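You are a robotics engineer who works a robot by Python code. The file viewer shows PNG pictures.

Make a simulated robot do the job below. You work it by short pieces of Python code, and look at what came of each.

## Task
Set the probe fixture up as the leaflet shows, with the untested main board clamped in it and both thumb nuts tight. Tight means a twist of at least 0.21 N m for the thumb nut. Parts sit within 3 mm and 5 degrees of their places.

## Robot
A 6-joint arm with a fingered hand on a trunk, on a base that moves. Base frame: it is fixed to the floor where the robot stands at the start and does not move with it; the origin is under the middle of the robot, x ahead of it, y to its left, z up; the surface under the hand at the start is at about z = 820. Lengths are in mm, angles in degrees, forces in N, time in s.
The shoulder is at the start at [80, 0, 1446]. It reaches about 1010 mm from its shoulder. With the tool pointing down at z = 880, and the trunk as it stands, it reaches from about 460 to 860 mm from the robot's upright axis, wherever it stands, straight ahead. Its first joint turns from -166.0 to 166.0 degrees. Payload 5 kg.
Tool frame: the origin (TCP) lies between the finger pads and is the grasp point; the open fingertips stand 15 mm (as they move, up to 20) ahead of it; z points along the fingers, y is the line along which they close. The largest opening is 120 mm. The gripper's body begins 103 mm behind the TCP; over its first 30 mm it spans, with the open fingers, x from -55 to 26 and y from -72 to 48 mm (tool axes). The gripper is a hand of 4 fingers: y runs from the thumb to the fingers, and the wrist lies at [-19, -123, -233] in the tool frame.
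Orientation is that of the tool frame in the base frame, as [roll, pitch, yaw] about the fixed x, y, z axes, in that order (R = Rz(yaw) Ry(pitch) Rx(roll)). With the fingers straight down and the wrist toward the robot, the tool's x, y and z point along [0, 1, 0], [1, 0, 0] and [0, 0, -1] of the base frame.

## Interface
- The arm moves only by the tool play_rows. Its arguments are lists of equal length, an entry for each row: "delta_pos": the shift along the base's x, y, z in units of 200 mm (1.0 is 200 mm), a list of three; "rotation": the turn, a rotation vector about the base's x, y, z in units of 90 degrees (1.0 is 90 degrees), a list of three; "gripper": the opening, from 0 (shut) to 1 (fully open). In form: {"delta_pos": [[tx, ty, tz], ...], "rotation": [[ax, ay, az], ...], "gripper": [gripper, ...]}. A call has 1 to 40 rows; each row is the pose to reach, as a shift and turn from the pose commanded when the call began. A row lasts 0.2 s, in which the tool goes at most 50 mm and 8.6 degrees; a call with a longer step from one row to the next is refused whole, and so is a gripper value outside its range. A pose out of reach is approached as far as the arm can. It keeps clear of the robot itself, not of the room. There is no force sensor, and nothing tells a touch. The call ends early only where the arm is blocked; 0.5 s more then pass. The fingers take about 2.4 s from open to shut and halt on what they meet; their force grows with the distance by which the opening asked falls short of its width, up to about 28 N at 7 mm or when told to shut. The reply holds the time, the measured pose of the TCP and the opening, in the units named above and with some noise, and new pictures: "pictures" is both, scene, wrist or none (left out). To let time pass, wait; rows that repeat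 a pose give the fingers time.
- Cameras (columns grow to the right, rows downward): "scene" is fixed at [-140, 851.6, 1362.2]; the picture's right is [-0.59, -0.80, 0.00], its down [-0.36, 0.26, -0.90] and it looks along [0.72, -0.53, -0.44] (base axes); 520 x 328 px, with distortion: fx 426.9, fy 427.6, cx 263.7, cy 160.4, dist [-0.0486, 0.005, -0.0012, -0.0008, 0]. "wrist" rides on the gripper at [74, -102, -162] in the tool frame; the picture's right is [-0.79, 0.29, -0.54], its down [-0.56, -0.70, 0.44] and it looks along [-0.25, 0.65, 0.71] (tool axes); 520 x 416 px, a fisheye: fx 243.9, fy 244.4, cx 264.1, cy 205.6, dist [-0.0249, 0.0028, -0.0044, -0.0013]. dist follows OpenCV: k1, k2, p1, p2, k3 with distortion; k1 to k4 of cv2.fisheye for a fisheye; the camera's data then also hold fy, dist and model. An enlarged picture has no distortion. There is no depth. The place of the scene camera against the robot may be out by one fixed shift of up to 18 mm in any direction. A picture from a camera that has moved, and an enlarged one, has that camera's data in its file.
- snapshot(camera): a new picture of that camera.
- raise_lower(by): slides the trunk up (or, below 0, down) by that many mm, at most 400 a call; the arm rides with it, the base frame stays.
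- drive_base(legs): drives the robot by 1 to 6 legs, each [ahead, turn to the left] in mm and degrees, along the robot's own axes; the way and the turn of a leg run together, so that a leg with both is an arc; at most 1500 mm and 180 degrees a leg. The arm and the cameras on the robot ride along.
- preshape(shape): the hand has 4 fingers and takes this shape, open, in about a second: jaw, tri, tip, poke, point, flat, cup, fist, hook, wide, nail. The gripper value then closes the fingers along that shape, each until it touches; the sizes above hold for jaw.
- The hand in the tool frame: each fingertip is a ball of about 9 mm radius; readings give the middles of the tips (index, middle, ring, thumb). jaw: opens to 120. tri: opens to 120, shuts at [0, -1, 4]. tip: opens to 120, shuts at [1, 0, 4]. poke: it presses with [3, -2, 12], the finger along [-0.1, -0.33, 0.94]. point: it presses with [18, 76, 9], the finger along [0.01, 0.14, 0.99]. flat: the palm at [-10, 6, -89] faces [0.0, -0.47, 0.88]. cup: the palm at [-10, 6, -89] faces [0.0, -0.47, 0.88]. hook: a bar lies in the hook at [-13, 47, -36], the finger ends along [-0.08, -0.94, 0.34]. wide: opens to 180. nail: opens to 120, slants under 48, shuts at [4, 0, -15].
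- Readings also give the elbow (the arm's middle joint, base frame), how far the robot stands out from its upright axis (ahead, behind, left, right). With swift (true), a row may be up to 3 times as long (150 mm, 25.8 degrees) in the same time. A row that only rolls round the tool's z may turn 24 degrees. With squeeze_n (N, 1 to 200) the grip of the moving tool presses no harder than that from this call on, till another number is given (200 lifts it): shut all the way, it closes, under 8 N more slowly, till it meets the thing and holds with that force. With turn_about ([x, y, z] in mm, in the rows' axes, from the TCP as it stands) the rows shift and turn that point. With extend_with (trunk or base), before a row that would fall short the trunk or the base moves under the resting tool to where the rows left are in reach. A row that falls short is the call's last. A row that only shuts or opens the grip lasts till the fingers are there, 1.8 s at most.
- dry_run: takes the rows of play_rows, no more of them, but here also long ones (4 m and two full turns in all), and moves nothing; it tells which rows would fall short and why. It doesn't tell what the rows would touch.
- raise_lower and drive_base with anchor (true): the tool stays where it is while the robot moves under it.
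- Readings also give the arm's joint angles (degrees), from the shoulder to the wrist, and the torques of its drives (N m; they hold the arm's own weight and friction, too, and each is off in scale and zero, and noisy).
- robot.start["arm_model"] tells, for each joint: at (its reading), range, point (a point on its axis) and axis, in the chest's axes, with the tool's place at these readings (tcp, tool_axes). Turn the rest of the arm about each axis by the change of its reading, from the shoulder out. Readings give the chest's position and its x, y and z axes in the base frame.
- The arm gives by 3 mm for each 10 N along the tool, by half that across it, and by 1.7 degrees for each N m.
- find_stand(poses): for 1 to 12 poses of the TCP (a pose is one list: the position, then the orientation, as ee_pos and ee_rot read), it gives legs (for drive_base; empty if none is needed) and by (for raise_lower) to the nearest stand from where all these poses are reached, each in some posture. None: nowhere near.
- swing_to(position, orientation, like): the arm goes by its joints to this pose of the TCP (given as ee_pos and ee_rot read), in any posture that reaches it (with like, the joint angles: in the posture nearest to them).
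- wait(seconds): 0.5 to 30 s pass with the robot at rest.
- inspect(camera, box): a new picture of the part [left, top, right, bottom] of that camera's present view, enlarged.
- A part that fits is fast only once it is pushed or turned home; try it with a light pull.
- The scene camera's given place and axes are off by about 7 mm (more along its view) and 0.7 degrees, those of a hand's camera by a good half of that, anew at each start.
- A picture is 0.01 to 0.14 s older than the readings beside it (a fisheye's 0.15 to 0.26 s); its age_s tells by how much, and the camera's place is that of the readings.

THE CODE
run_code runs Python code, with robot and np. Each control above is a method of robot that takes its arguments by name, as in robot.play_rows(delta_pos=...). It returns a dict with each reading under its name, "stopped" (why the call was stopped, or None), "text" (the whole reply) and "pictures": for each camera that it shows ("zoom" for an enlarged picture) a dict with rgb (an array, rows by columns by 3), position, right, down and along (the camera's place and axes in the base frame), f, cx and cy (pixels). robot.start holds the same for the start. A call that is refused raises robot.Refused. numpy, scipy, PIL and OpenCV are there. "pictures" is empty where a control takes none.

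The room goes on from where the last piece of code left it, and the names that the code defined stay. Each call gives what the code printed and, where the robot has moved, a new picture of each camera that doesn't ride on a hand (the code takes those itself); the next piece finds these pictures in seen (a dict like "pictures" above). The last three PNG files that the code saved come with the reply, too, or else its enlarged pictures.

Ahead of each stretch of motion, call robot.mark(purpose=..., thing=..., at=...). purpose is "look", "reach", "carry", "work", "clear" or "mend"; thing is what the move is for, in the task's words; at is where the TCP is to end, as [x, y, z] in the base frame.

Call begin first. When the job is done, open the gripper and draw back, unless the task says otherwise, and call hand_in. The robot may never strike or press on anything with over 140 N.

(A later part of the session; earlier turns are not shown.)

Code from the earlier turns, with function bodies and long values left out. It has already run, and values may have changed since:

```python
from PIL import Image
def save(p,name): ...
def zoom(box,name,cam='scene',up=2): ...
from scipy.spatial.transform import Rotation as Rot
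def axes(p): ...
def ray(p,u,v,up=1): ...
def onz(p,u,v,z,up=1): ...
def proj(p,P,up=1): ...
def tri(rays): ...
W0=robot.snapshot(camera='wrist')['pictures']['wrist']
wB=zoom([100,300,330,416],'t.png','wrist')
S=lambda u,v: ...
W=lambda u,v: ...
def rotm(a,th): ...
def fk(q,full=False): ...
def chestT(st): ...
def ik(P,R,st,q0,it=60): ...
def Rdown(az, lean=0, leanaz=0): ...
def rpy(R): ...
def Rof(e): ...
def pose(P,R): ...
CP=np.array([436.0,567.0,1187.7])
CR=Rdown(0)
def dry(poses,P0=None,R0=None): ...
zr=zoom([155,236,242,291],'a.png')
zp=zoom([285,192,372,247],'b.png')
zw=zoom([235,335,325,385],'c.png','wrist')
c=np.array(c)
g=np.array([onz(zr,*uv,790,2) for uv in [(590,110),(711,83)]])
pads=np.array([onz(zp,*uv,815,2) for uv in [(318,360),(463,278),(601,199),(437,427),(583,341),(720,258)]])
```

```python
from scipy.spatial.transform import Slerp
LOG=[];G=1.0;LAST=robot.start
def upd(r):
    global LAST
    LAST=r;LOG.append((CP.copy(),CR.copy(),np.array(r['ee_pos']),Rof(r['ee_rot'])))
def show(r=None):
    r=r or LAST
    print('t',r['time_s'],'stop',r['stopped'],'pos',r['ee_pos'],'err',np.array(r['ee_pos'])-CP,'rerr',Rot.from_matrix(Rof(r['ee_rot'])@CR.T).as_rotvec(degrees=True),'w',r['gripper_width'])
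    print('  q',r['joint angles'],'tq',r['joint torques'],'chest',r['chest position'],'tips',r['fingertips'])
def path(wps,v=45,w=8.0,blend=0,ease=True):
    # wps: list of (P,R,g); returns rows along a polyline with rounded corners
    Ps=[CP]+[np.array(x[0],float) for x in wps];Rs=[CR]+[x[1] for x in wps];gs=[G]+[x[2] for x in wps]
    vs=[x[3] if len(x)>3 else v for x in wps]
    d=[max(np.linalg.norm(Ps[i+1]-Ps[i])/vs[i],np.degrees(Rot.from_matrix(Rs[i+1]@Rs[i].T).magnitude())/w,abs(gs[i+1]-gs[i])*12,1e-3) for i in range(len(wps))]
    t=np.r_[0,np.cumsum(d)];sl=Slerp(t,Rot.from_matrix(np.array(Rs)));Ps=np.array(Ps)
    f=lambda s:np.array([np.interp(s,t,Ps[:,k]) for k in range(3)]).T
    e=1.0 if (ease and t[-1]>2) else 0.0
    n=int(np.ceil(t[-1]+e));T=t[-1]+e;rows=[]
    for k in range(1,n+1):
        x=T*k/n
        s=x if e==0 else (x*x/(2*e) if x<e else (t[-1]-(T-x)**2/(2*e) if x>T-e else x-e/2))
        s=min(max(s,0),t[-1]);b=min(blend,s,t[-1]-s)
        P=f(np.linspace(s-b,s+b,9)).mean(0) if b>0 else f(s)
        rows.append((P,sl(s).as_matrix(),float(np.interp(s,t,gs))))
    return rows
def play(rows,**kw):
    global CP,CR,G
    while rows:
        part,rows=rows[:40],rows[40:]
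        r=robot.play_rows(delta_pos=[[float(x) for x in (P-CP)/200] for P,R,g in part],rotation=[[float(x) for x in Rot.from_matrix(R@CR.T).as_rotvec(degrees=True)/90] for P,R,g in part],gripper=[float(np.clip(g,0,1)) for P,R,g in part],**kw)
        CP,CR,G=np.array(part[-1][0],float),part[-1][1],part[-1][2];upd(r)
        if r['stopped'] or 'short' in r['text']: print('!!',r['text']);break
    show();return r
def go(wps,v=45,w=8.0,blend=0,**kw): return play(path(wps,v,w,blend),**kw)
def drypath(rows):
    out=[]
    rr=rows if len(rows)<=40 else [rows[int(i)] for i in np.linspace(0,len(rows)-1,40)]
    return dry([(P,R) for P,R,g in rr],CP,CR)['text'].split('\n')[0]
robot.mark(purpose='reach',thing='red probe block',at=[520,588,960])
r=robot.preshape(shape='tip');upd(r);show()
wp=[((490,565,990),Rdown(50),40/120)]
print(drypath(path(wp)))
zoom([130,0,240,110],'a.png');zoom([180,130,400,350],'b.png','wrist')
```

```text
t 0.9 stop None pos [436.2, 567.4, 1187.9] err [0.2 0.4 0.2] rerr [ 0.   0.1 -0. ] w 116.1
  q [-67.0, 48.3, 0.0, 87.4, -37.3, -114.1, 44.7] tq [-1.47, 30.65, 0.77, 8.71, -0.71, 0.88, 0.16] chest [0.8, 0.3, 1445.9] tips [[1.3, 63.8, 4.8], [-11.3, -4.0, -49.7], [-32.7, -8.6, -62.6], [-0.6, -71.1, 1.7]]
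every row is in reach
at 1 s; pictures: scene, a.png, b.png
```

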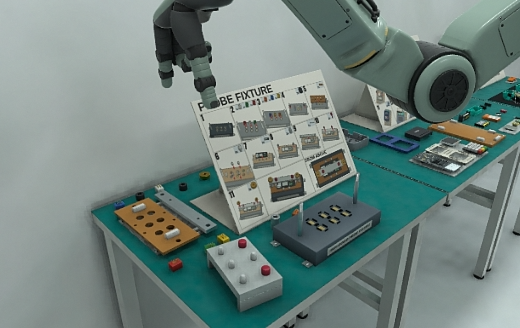

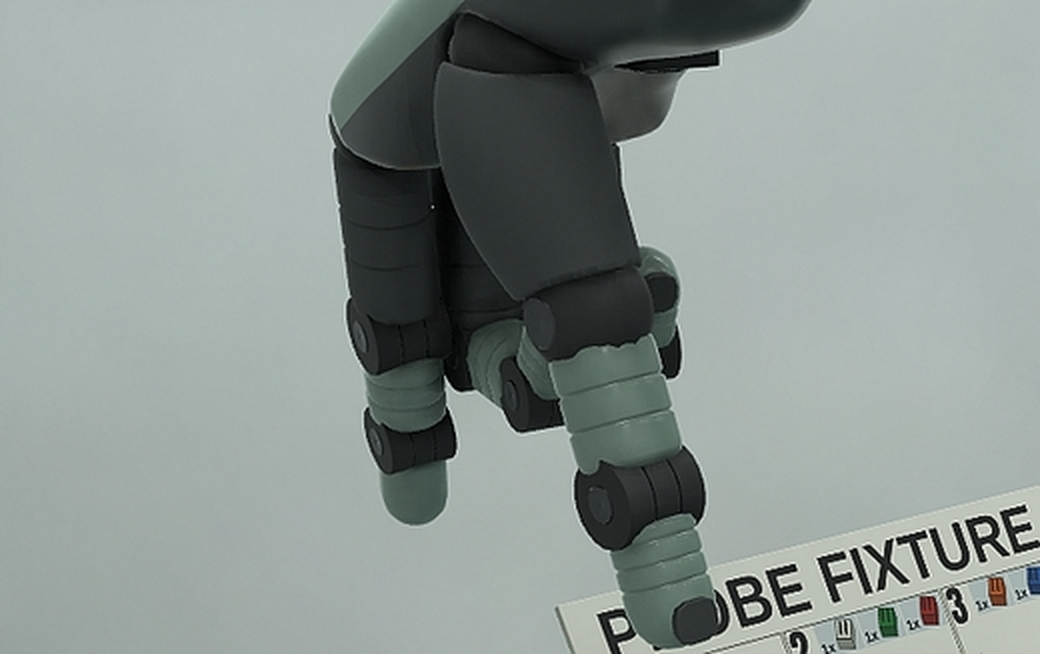

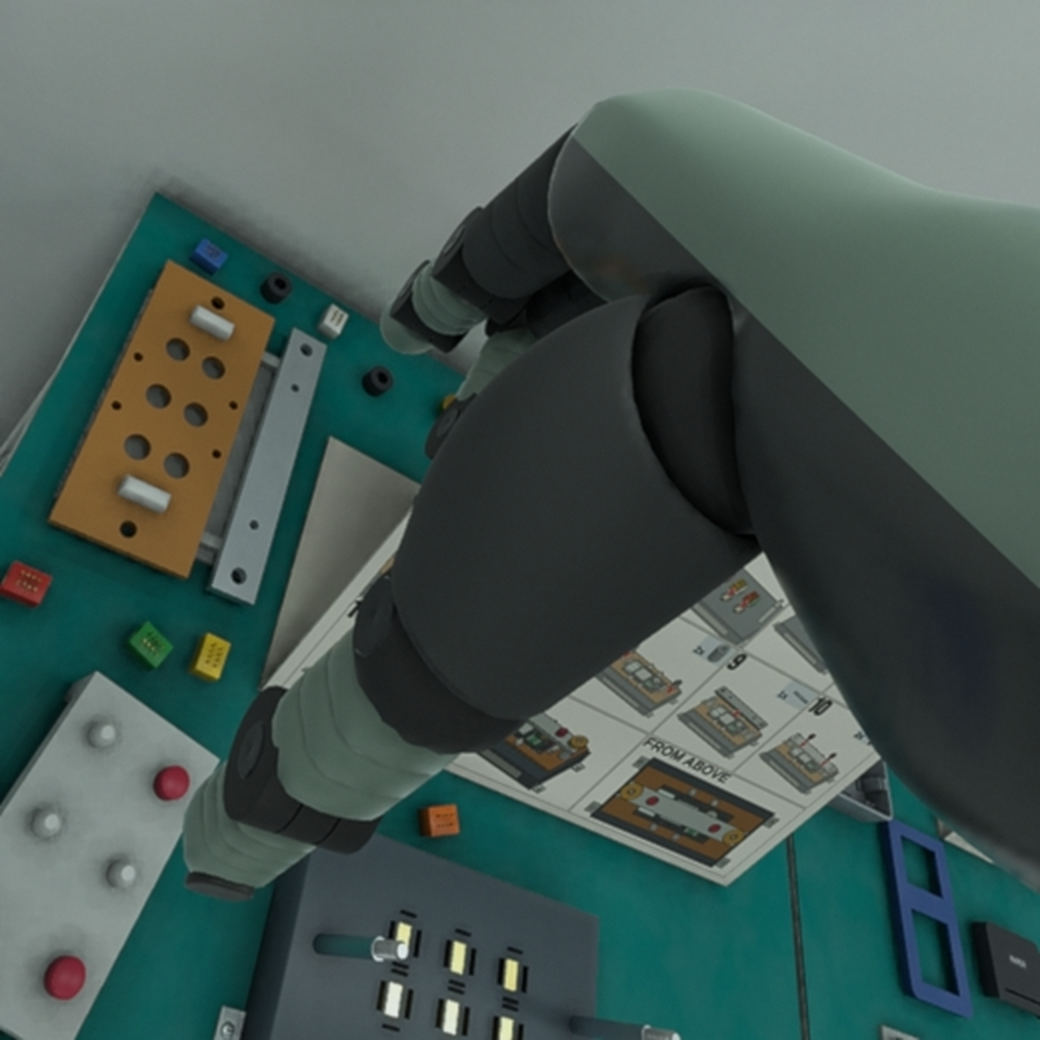

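```python
A0=5.8
U=np.array([np.cos(np.radians(A0)),np.sin(np.radians(A0)),0]);V=np.array([-U[1],U[0],0]);Z=np.array([0,0,1.])
FC=np.array([424,250,815.])
def emu(st,P,R):
    C=chestT(st);Rm=C[:3,:3].T
    return Rm@(np.array(P,float)-C[:3,3])+[0,0,1446],Rm@R
tests={'fix6':(FC+9*Z,Rdown(6)),'fix96':(FC+9*Z-15*U+42*V,Rdown(96,15,6)),'fix96R':(FC+9*Z-15*U-42*V,Rdown(96,15,6)),'fix-84':(FC+9*Z-15*U-42*V,Rdown(-84,15,6)),
'postL6':(FC+97*V+85*Z,Rdown(6)),'postL96':(FC+97*V+85*Z,Rdown(96)),'postL-84':(FC+97*V+85*Z,Rdown(-84)),'postR96':(FC-97*V+85*Z,Rdown(70)),'postR-84':(FC-97*V+85*Z,Rdown(-110)),
'red':((520,588,785),Rdown(95)),'blue':((818,600,785),Rdown(6,20,6)),'white':((845,477,785),Rdown(0,20,6)),'pinnear':((360,520,828),Rdown(6)),'pinnear90':((360,520,828),Rdown(70)),'plate':((680,560,790),Rdown(96)),'orange':((513,266,785),Rdown(50))}
def teststand(st):
    out=[]
    for k,(P,R) in tests.items():
        Pe,Re=emu(st,P,R)
        a=np.degrees(np.arctan2(Pe[1],Pe[0]-80));mid=np.array([80+520*np.cos(np.radians(a)),520*np.sin(np.radians(a)),900])
        t=dry([(mid,Rdown(a)),(Pe,Re)])['text'].split('\n')[0]
        if 'every row' not in t: out.append(k+': '+t[t.find('(row')+7:][:95])
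    print(st,*out,sep='\n   ')
for st in [(84,241,60,1446),(84,241,60,1400),(84,241,75,1446),(60,241,60,1420),(130,220,70,1470)]: teststand(st)
```

```text
postL-84:  joint 5 at its end (1 is at the shoulder); short by 1000.0 mm and 51.0 degrees; the last pose 
   postR96:  joint 5 at its end (1 is at the shoulder); short by 1156.0 mm and 86.0 degrees; the last pose 
   postR-84:  joint 5 at its end (1 is at the shoulder); short by 1156.0 mm and 86.0 degrees; the last pose 
   red:  joint 5 at its end (1 is at the shoulder); short by 808.0 mm and 24.0 degrees; another posture
   blue:  joint 5 at its end (1 is at the shoulder); short by 904.0 mm and 36.0 degrees; another posture
   white:  joint 5 at its end (1 is at the shoulder); short by 966.0 mm and 46.0 degrees; another posture
   pinnear:  joint 5 at its end (1 is at the shoulder); short by 748.0 mm and 17.0 degrees; no clear postur
   pinnear90:  joint 5 at its end (1 is at the shoulder); short by 748.0 mm and 17.0 degrees; the last pose i
   plate:  joint 5 at its end (1 is at the shoulder); short by 894.0 mm and 35.0 degrees; another posture
   orange:  joint 5 at its end (1 is at the shoulder); short by 1076.0 mm and 65.0 degrees; another postur
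(84, 241, 60, 1400)
   fix6:  joint 5 at its end (1 is at the shoulder); short by 1098.0 mm and 70.0 degrees; another postur
   fix96:  joint 5 at its end (1 is at the shoulder); short by 1065.0 mm and 63.0 degrees; another postur
   fix96R:  joint 5 at its end (1 is at the shoulder); short by 1132.0 mm and 78.0 degrees; the last pose 
   fix-84:  joint 5 at its end (1 is at the shoulder); short by 1132.0 mm and 78.0 degrees; the last pose 
   postL6:  joint 5 at its end (1 is at the shoulder); short by 1000.0 mm and 51.0 degrees; another postur
   postL96:  joint 5 at its end (1 is at the shoulder); short by 1000.0 mm and 51.0 degrees; the last pose 
   postL-84:  joint 5 at its end (1 is at the shoulder); short by 1000.0 mm and 51.0 degrees; the last pose 
   postR96:  joint 5 at its end (1 is at the shoulder); short by 1156.0 mm and 86.0 degrees; the last pose 
   postR-84:  joint 5 at its end (1 is at the shoulder); short by 1156.0 mm and 86.0 degrees; the last pose 
   red:  joint 5 at its end (1 is at the shoulder); short by 808.0 mm and 24.0 degrees; another posture
   blue:  joint 5 at its end (1 is at the shoulder); short by 904.0 mm and 36.0 degrees; another posture
   white:  joint 5 at its end (1 is at the shoulder); short by 966.0 mm and 46.0 degrees; another posture
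   pinnear:  joint 5 at its end (1 is at the shoulder); short by 748.0 mm and 17.0 degrees; no clear postur
   pinnear90:  joint 5 at its end (1 is at the shoulder); short by 748.0 mm and 17.0 degrees; the last pose i
   plate:  joint 5 at its end (1 is at the shoulder); short by 894.0 mm and 35.0 degrees; another posture
   orange:  joint 5 at its end (1 is at the shoulder); short by 1076.0 mm and 65.0 degrees; another postur
(84, 241, 75, 1446)
   fix6:  joint 5 at its end (1 is at the shoulder); short by 1156.0 mm and 86.0 degrees; another postur
   fix96:  joint 5 at its end (1 is at the shoulder); short by 1134.0 mm and 80.0 degrees; another postur
   fix96R:  joint 5 at its end (1 is at the shoulder); short by 1178.0 mm and 94.0 degrees; another postur
   fix-84:  joint 5 at its end (1 is at the shoulder); short by 1178.0 mm and 94.0 degrees; another postur
   postL6:  joint 5 at its end (1 is at the shoulder); short by 1092.0 mm and 69.0 degrees; another postur
   postL96:  joint 5 at its end (1 is at the shoulder); short by 1092.0 mm and 69.0 degrees; the last pose 
   postL-84:  joint 5 at its end (1 is at the shoulder); short by 1092.0 mm and 69.0 degrees; the last pose 
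   postR96:  joint 5 at its end (1 is at the shoulder); short by 1193.0 mm and 101.0 degrees; the last pose
   postR-84:  joint 5 at its end (1 is at the shoulder); short by 1193.0 mm and 101.0 degrees; another postu
   red:  joint 5 at its end (1 is at the shoulder); short by 936.0 mm and 41.0 degrees; another posture
   blue:  joint 5 at its end (1 is at the shoulder); short by 1007.0 mm and 53.0 degrees; another postur
   white:  joint 5 at its end (1 is at the shoulder); short by 1058.0 mm and 62.0 degrees; another postur
   pinnear:  joint 5 at its end (1 is at the shoulder); short by 900.0 mm and 36.0 degrees; no clear postur
   pinnear90:  joint 5 at its end (1 is at the shoulder); short by 900.0 mm and 36.0 degrees; another posture
   plate:  joint 5 at its end (1 is at the shoulder); short by 997.0 mm and 51.0 degrees; another posture
   orange:  joint 5 at its end (1 is at the shoulder); short by 1141.0 mm and 81.0 degrees; another postur
(60, 241, 60, 1420)
   fix6:  joint 5 at its end (1 is at the shoulder); short by 1095.0 mm and 69.0 degrees; another postur
   fix96:  joint 5 at its end (1 is at the shoulder); short by 1062.0 mm and 63.0 degrees; another postur
   fix96R:  joint 5 at its end (1 is at the shoulder); short by 1127.0 mm and 77.0 degrees; the last pose 
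   fix-84:  joint 5 at its end (1 is at the shoulder); short by 1127.0 mm and 77.0 degrees; another postur
   postL6:  joint 5 at its end (1 is at the shoulder); short by 1007.0 mm and 53.0 degrees; another postur
   postL96:  joint 5 at its end (1 is at the shoulder); short by 1007.0 mm and 53.0 degrees; the last pose 
   postL-84:  joint 5 at its end (1 is at the shoulder); short by 1007.0 mm and 53.0 degrees; the last pose 
   postR96:  joint 5 at its end (1 is at the shoulder); short by 1151.0 mm and 85.0 degrees; the last pose 
   postR-84:  joint 5 at its end (1 is at the shoulder); short by 1151.0 mm and 85.0 degrees; the last pose 
   red:  joint 5 at its end (1 is at the shoulder); short by 821.0 mm and 26.0 degrees; another posture
   blue:  joint 5 at its end (1 is at the shoulder); short by 910.0 mm and 37.0 degrees; another posture
   white:  joint 5 at its end (1 is at the shoulder); short by 968.0 mm and 46.0 degrees; another posture
   pinnear:  joint 5 at its end (1 is at the shoulder); short by 779.0 mm and 20.0 degrees; the last pose i
   pinnear90:  joint 5 at its end (1 is at the shoulder); short by 779.0 mm and 20.0 degrees; the last pose i
   plate:  joint 5 at its end (1 is at the shoulder); short by 900.0 mm and 36.0 degrees; another posture
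   orange:  joint 5 at its end (1 is at the shoulder); short by 1075.0 mm and 65.0 degrees; another postur
(130, 220, 70, 1470)
   fix6:  joint 5 at its end (1 is at the shoulder); short by 1132.0 mm and 78.0 degrees; another postur
   fix96:  joint 5 at its end (1 is at the shoulder); short by 1097.0 mm and 70.0 degrees; another postur
   fix96R:  joint 5 at its end (1 is at the shoulder); short by 1163.0 mm and 88.0 degrees; another postur
   fix-84:  joint 5 at its end (1 is at the shoulder); short by 1163.0 mm and 88.0 degrees; another postur
   postL6:  joint 5 at its end (1 is at the shoulder); short by 1036.0 mm and 58.0 degrees; another postur
   postL96:  joint 5 at its end (1 is at the shoulder); short by 1036.0 mm and 58.0 degrees; the last pose 
   postL-84:  joint 5 at its end (1 is at the shoulder); short by 1036.0 mm and 58.0 degrees; the last pose 
   postR96:  joint 5 at its end (1 is at the shoulder); short by 1184.0 mm and 96.0 degrees; the last pose 
   postR-84:  joint 5 at its end (1 is at the shoulder); short by 1184.0 mm and 96.0 degrees; another postur
   red:  joint 5 at its end (1 is at the shoulder); short by 859.0 mm and 30.0 degrees; another posture
   blue:  joint 5 at its end (1 is at the shoulder); short by 956.0 mm and 44.0 degrees; another posture
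   white:  joint 5 at its end (1 is at the shoulder); short by 1017.0 mm and 55.0 degrees; another postur
   pinnear:  joint 5 at its end (1 is at the shoulder); short by 787.0 mm and 21.0 degrees; the last pose i
   pinnear90:  joint 5 at its end (1 is at the shoulder); short by 787.0 mm and 21.0 degrees; the last pose i
   plate:  joint 5 at its end (1 is at the shoulder); short by 943.0 mm and 42.0 degrees; another posture
   orange:  joint 5 at its end (1 is at the shoulder); short by 1113.0 mm and 73.0 degrees; another postur
at 1 s; pictures: scene
```

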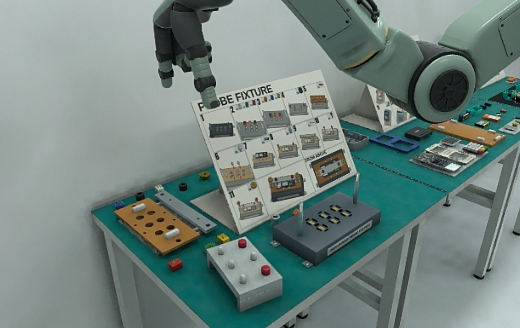

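```python
def arcpose(a,r=520,z=900): return (np.array([80+r*np.cos(np.radians(a)),r*np.sin(np.radians(a)),z]),Rdown(a))
def testpose(st,P,R):
    Pe,Re=emu(st,P,R);Wp=Pe+Re@np.array([-19,-123,-233]);a=np.degrees(np.arctan2(Wp[1],Wp[0]-80))
    pre=[(np.array([450,580,950.]),Rdown(20))]+[arcpose(x) for x in np.linspace(55,a,5)]
    # turn about the wrist, then come in
    Pm,Rm=pre[-1];Wm=Pm+Rm@np.array([-19,-123,-233]);sl=Slerp([0,1],Rot.from_matrix([Rm,Re]))
    for s in (0.33,0.66,1):
        Rs=sl(s).as_matrix();pre.append((Wm*(1-s)+Wp*s-Rs@np.array([-19,-123,-233]),Rs))
    return dry(pre)['text'].split('\n')[0]
def teststand(st):
    out=[]
    for k,(P,R) in tests.items():
        t=testpose(st,P,R)
        if 'every row' not in t: out.append(k+': '+t[t.find('(row')+5:][:135])
    print(st,*out,sep='\n   ')
for st in [(84,241,60,1446),(84,241,75,1420),(50,241,60,1420),(130,220,70,1490)]: teststand(st)
```

```text
(84, 241, 60, 1446)
   fix-84: 9: the arm would meet the robot's body; short by 32.0 mm and 9.0 degrees; the last pose is in reach with the trunk moved by 100.0 mm; w
   postL96: 9: joint 5 at its end (1 is at the shoulder); short by 26.0 mm and 10.0 degrees; the last pose is in reach with the trunk moved by 50.0
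   postL-84: 9: joint 5 at its end (1 is at the shoulder); short by 40.0 mm and 14.0 degrees; the last pose is in reach with the trunk moved by 100.
   postR96: 9: joint 5 at its end (1 is at the shoulder); short by 24.0 mm and 12.0 degrees; the last pose is in reach with the trunk moved by 50.0
   postR-84: 9: joint 5 at its end (1 is at the shoulder); short by 3.0 mm and 1.0 degrees; the last pose is in reach with the trunk moved by 50.0 m
   pinnear: 9: the arm would meet the robot's body; short by 70.0 mm and 14.0 degrees; no clear posture reaches the last pose from here; it does wi
   pinnear90: 9: the arm would meet the robot's body; short by 41.0 mm and 7.0 degrees; the last pose is in reach with the trunk moved by -150.0 mm; 
(84, 241, 75, 1420)
   fix96R: 9: joint 5 at its end (1 is at the shoulder); short by 12.0 mm and 5.0 degrees; the last pose is in reach with the trunk moved by 50.0 
   postL96: 9: joint 5 at its end (1 is at the shoulder); short by 36.0 mm and 15.0 degrees; the last pose is in reach with the trunk moved by 100.
   postL-84: 9: joint 5 at its end (1 is at the shoulder); short by 42.0 mm and 15.0 degrees; the last pose is in reach with the trunk moved by 100.
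   postR96: 9: joint 5 at its end (1 is at the shoulder); short by 28.0 mm and 15.0 degrees; the last pose is in reach with the trunk moved by 100.
   postR-84: 9: joint 5 at its end (1 is at the shoulder); short by 52.0 mm and 189.0 degrees; the last pose is in reach with the trunk moved by 50.
   pinnear: 9: the arm would meet the robot's body; short by 62.0 mm and 12.0 degrees; the last pose is in reach with the trunk moved by -150.0 mm;
(50, 241, 60, 1420)
   fix96R: 9: joint 5 at its end (1 is at the shoulder); short by 3.0 mm and 2.0 degrees; the last pose is in reach with the trunk moved by 50.0 m
   postL96: 9: joint 5 at its end (1 is at the shoulder); short by 31.0 mm and 12.0 degrees; the last pose is in reach with the trunk moved by 100.
   postL-84: 9: joint 5 at its end (1 is at the shoulder); short by 42.0 mm and 16.0 degrees; the last pose is in reach with the trunk moved by 100.
   postR96: 9: joint 5 at its end (1 is at the shoulder); short by 22.0 mm and 12.0 degrees; the last pose is in reach with the trunk moved by 100.
   postR-84: 9: joint 5 at its end (1 is at the shoulder); short by 16.0 mm and 7.0 degrees; the last pose is in reach with the trunk moved by 50.0 
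   pinnear: 9: the arm would meet the robot's body; short by 40.0 mm and 8.0 degrees; the last pose is in reach with the trunk moved by -150.0 mm; 
(130, 220, 70, 1490)
   postL-84: 9: joint 5 at its end (1 is at the shoulder); short by 31.0 mm and 10.0 degrees; the last pose is in reach with the trunk moved by 50.0
   postR96: 9: joint 5 at its end (1 is at the shoulder); short by 10.0 mm and 4.0 degrees; the last pose is in reach with the trunk moved by 50.0 
   blue: 9: the arm is stretched; short by 6.0 mm and 1.0 degrees; the last pose is in reach with the trunk moved by -100.0 mm; with extend_with
   pinnear: 9: the arm would meet the robot's body; short by 86.0 mm and 17.0 degrees; no clear posture reaches the last pose from here; it does wi
   pinnear90: 9: the arm would meet the robot's body; short by 70.0 mm and 10.0 degrees; no clear posture reaches the last pose from here; it does wi
at 1 s; pictures: scene
```

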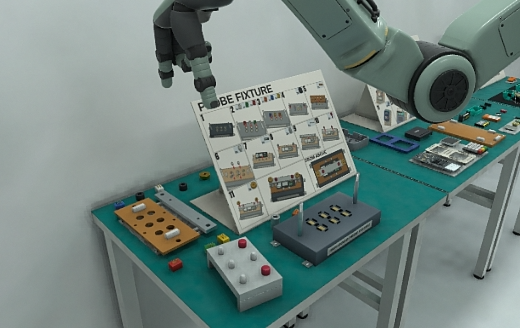

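```python
robot.mark(purpose='reach',thing='red probe block',at=[500,582,950])
r=go([((500,582,950),Rdown(45),40/120)])
W1=robot.snapshot(camera='wrist')['pictures']['wrist'];Image.fromarray(W1['rgb']).resize((1040,832),Image.LANCZOS).save('b.png')
h1=zoom([110,70,290,250],'a.png')
```

```text
t 3.2 stop None pos [500.1, 580.7, 950.6] err [ 0.1 -1.3  0.6] rerr [ 0.07  0.07 -0.1 ] w 65.7
  q [-54.0, 33.1, 0.0, 73.0, -5.7, -69.4, 9.4] tq [-1.85, 27.84, 0.83, 11.71, -0.09, 1.24, 0.18] chest [0.9, 0.1, 1445.9] tips [[-0.1, 47.4, 6.0], [-12.0, -4.3, -55.0], [-32.7, -8.5, -65.0], [-0.1, -31.9, 4.5]]
at 4 s; pictures: scene, b.png, a.png
```

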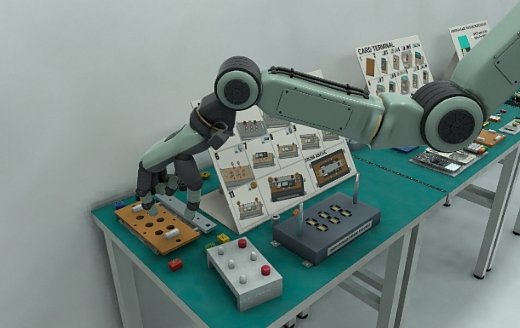

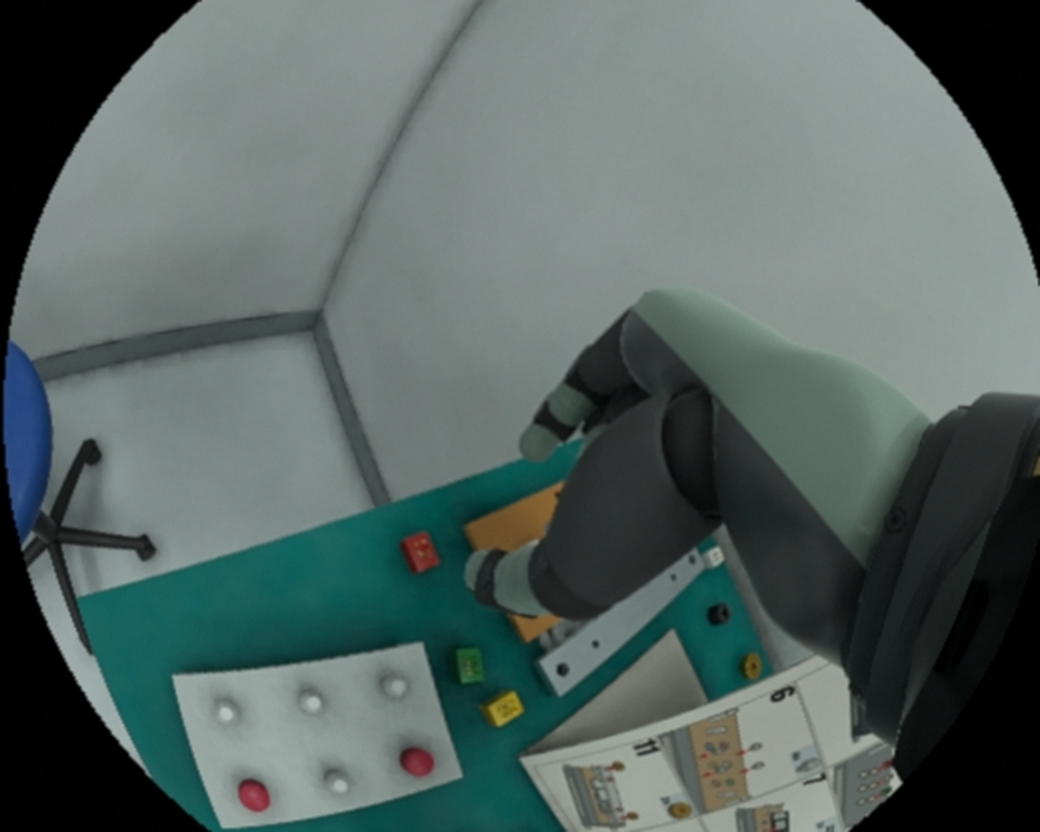

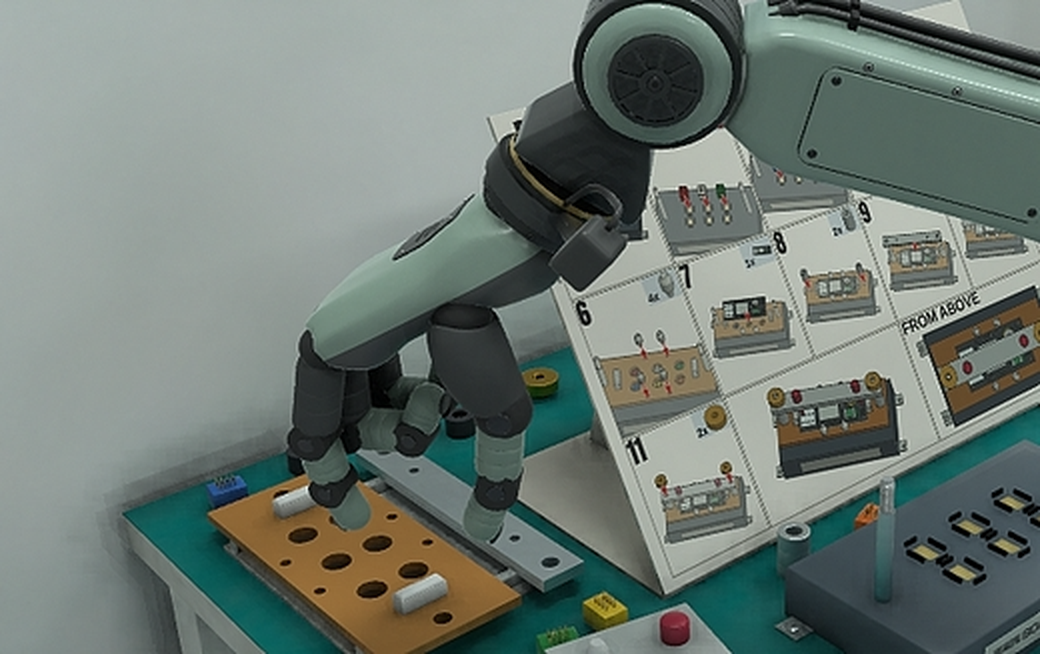

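```python
for i in range(3):
    p=robot.snapshot(camera='wrist')['pictures']['wrist'];print(p['position'],np.round(p['right'],4).tolist(),CR.T@(p['position']-CP))
print(Rdown(0).T@(W0['position']-[436,567,1187.7]),(Rdown(0).T@axes(W0)).round(4).tolist(),(CR.T@axes(p)).round(4).tolist())
wa=zoom([75,300,275,416],'a.png','wrist');wb=zoom([190,250,290,370],'b.png','wrist');wc=zoom([320,260,400,370],'c.png','wrist')
```

```text
[ 379.4  560.7 1112.5] [0.7628, -0.3564, 0.5395] [  70.22 -100.34 -162.5 ]
[ 379.4  560.7 1112.5] [0.7628, -0.3564, 0.5395] [  70.22 -100.34 -162.5 ]
[ 379.4  560.7 1112.5] [0.7628, -0.3564, 0.5395] [  70.22 -100.34 -162.5 ]
[  73.2 -100.2 -161. ] [[-0.7894, -0.5594, -0.2528], [0.2874, -0.7007, 0.653], [-0.5424, 0.4428, 0.7139]] [[-0.7914, -0.5579, -0.2495], [0.2874, -0.7, 0.6537], [-0.5395, 0.4456, 0.7144]]
at 4 s; pictures: a.png, b.png, c.png
```

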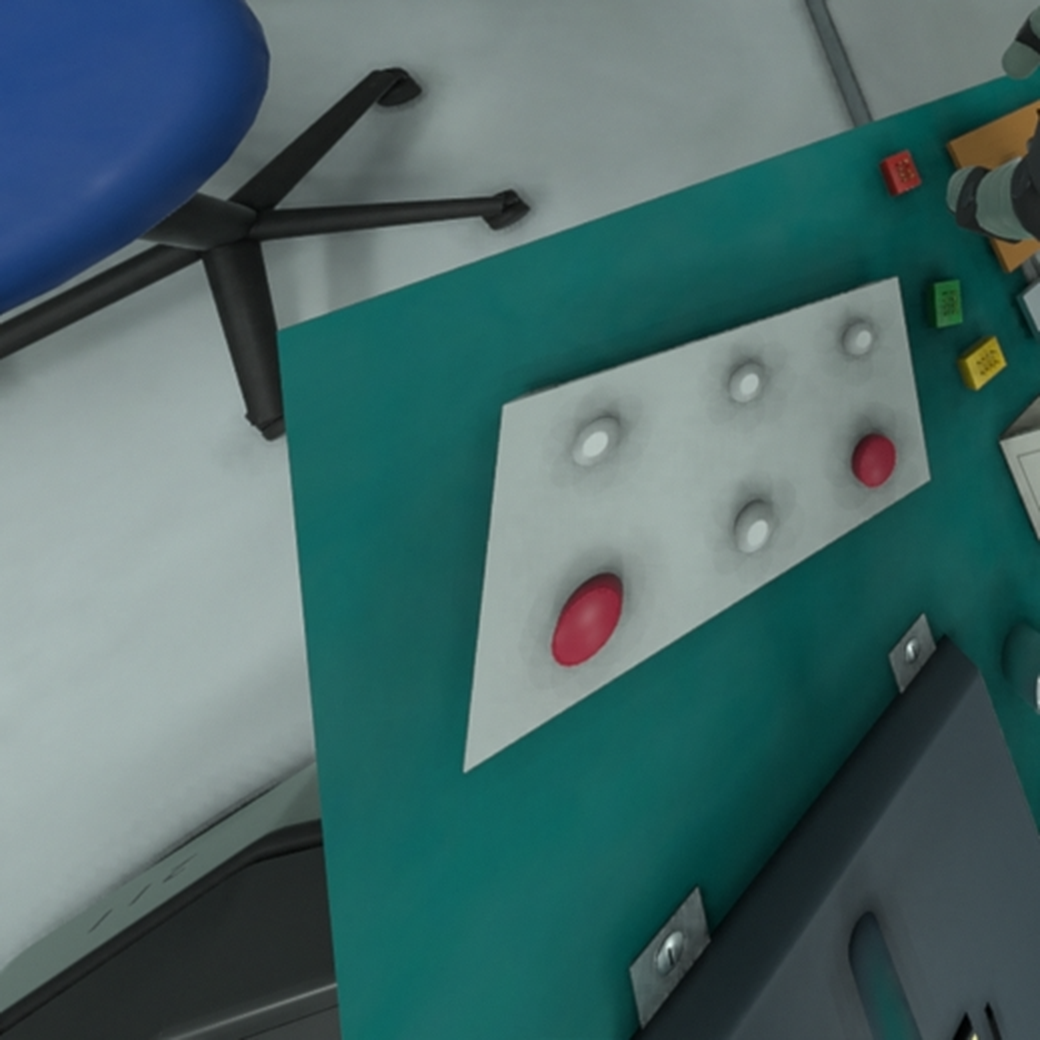

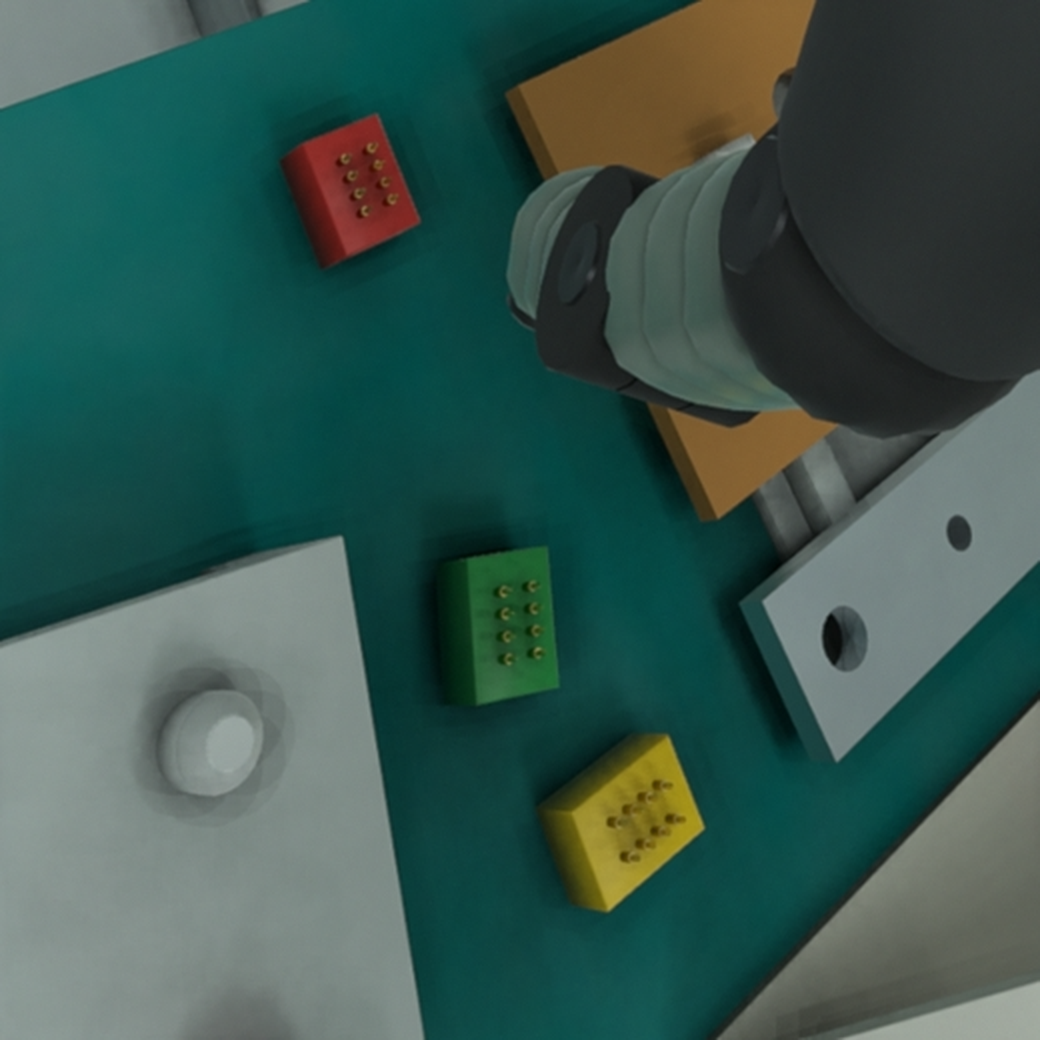

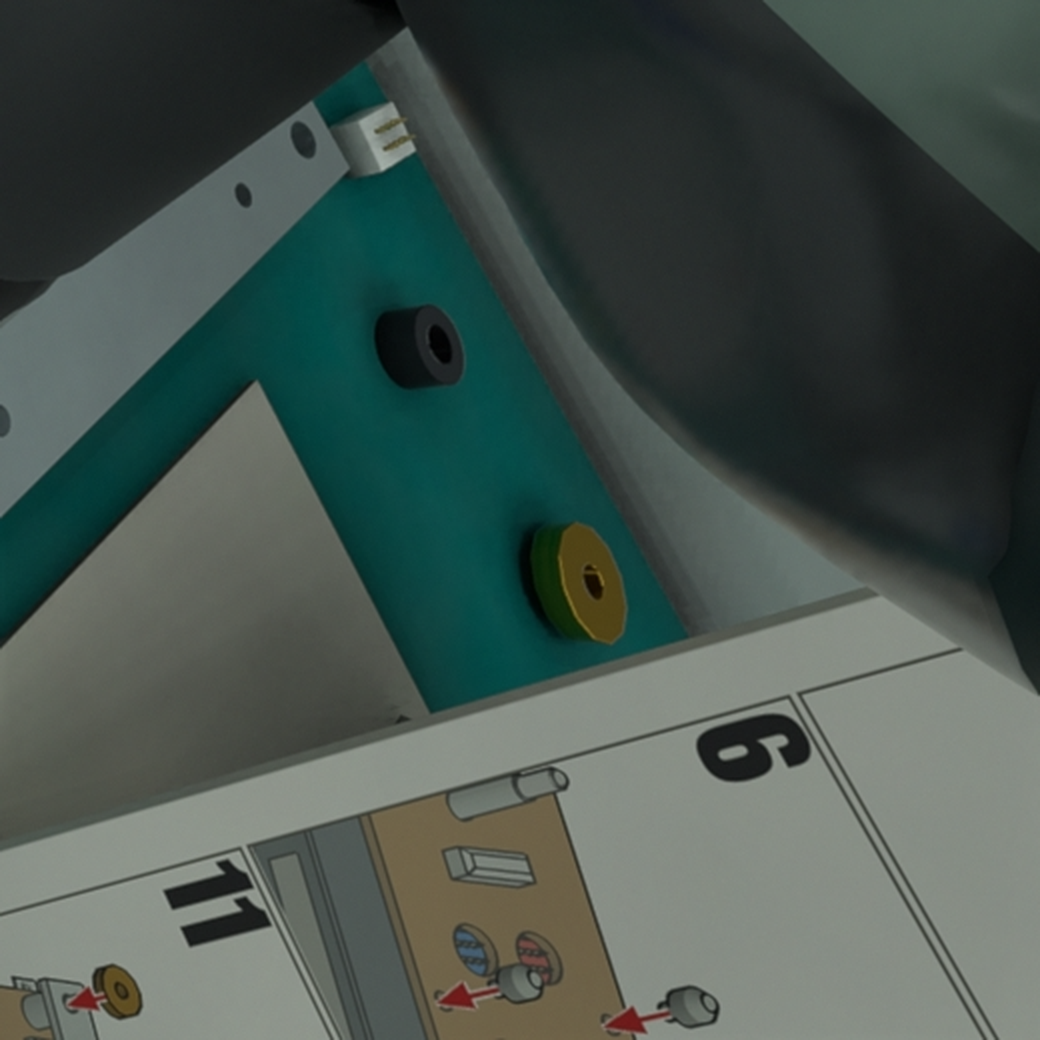

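```python
robot.mark(purpose='reach',thing='red probe block',at=[500,582,950])
r=robot.drive_base(legs=[[0,72.5],[250,0]],anchor=True);print(r['text']);upd(r);show()
p=robot.snapshot(camera='wrist')['pictures']['wrist'];print(p['position'],CR.T@(p['position']-CP))
wb2=zoom([190,250,290,370],'b.png','wrist');wa2=zoom([75,300,275,416],'a.png','wrist')
```

```text
time_s: 19.3
ee_pos: [499.6, 580.1, 950.4]
ee_rot: [179.9, -0.3, 135.3]
gripper_width: 39.8
shape: tip
fingertips: [[-0.2, 28.6, 4.4], [-10.7, -4.5, -55.6], [-32.9, -7.8, -65.3], [0.2, -29.8, 4.2]]
joint angles: [44.7, 2.0, 0.0, 119.1, 11.0, -85.5, -15.3]
joint torques: [-1.57, 14.2, 0.72, 10.98, 0.49, 1.01, 0.13]
elbow: [151.1, 337.0, 1037.6]
trunk travel left (down, up): [-725.0, 115.0]
robot x, y, heading: [76.1, 237.0, 71.7]
stands out: [517.0, 296.0, 338.0, 362.0]
chest position: [77.9, 235.4, 1445.9]
chest axes: [[0.3128, 0.9498, 0.0], [-0.9498, 0.3128, 0.0001], [0.0001, -0.0001, 1.0]]
t 19.3 stop None pos [499.6, 580.1, 950.4] err [-0.4 -1.9  0.4] rerr [0.28 0.14 0.3 ] w 39.8
  q [44.7, 2.0, 0.0, 119.1, 11.0, -85.5, -15.3] tq [-1.57, 14.2, 0.72, 10.98, 0.49, 1.01, 0.13] chest [77.9, 235.4, 1445.9] tips [[-0.2, 28.6, 4.4], [-10.7, -4.5, -55.6], [-32.9, -7.8, -65.3], [0.2, -29.8, 4.2]]
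[ 378.4  559.6 1112.4] [  70.14 -101.82 -162.4 ]
at 19 s; pictures: scene, b.png, a.png
```

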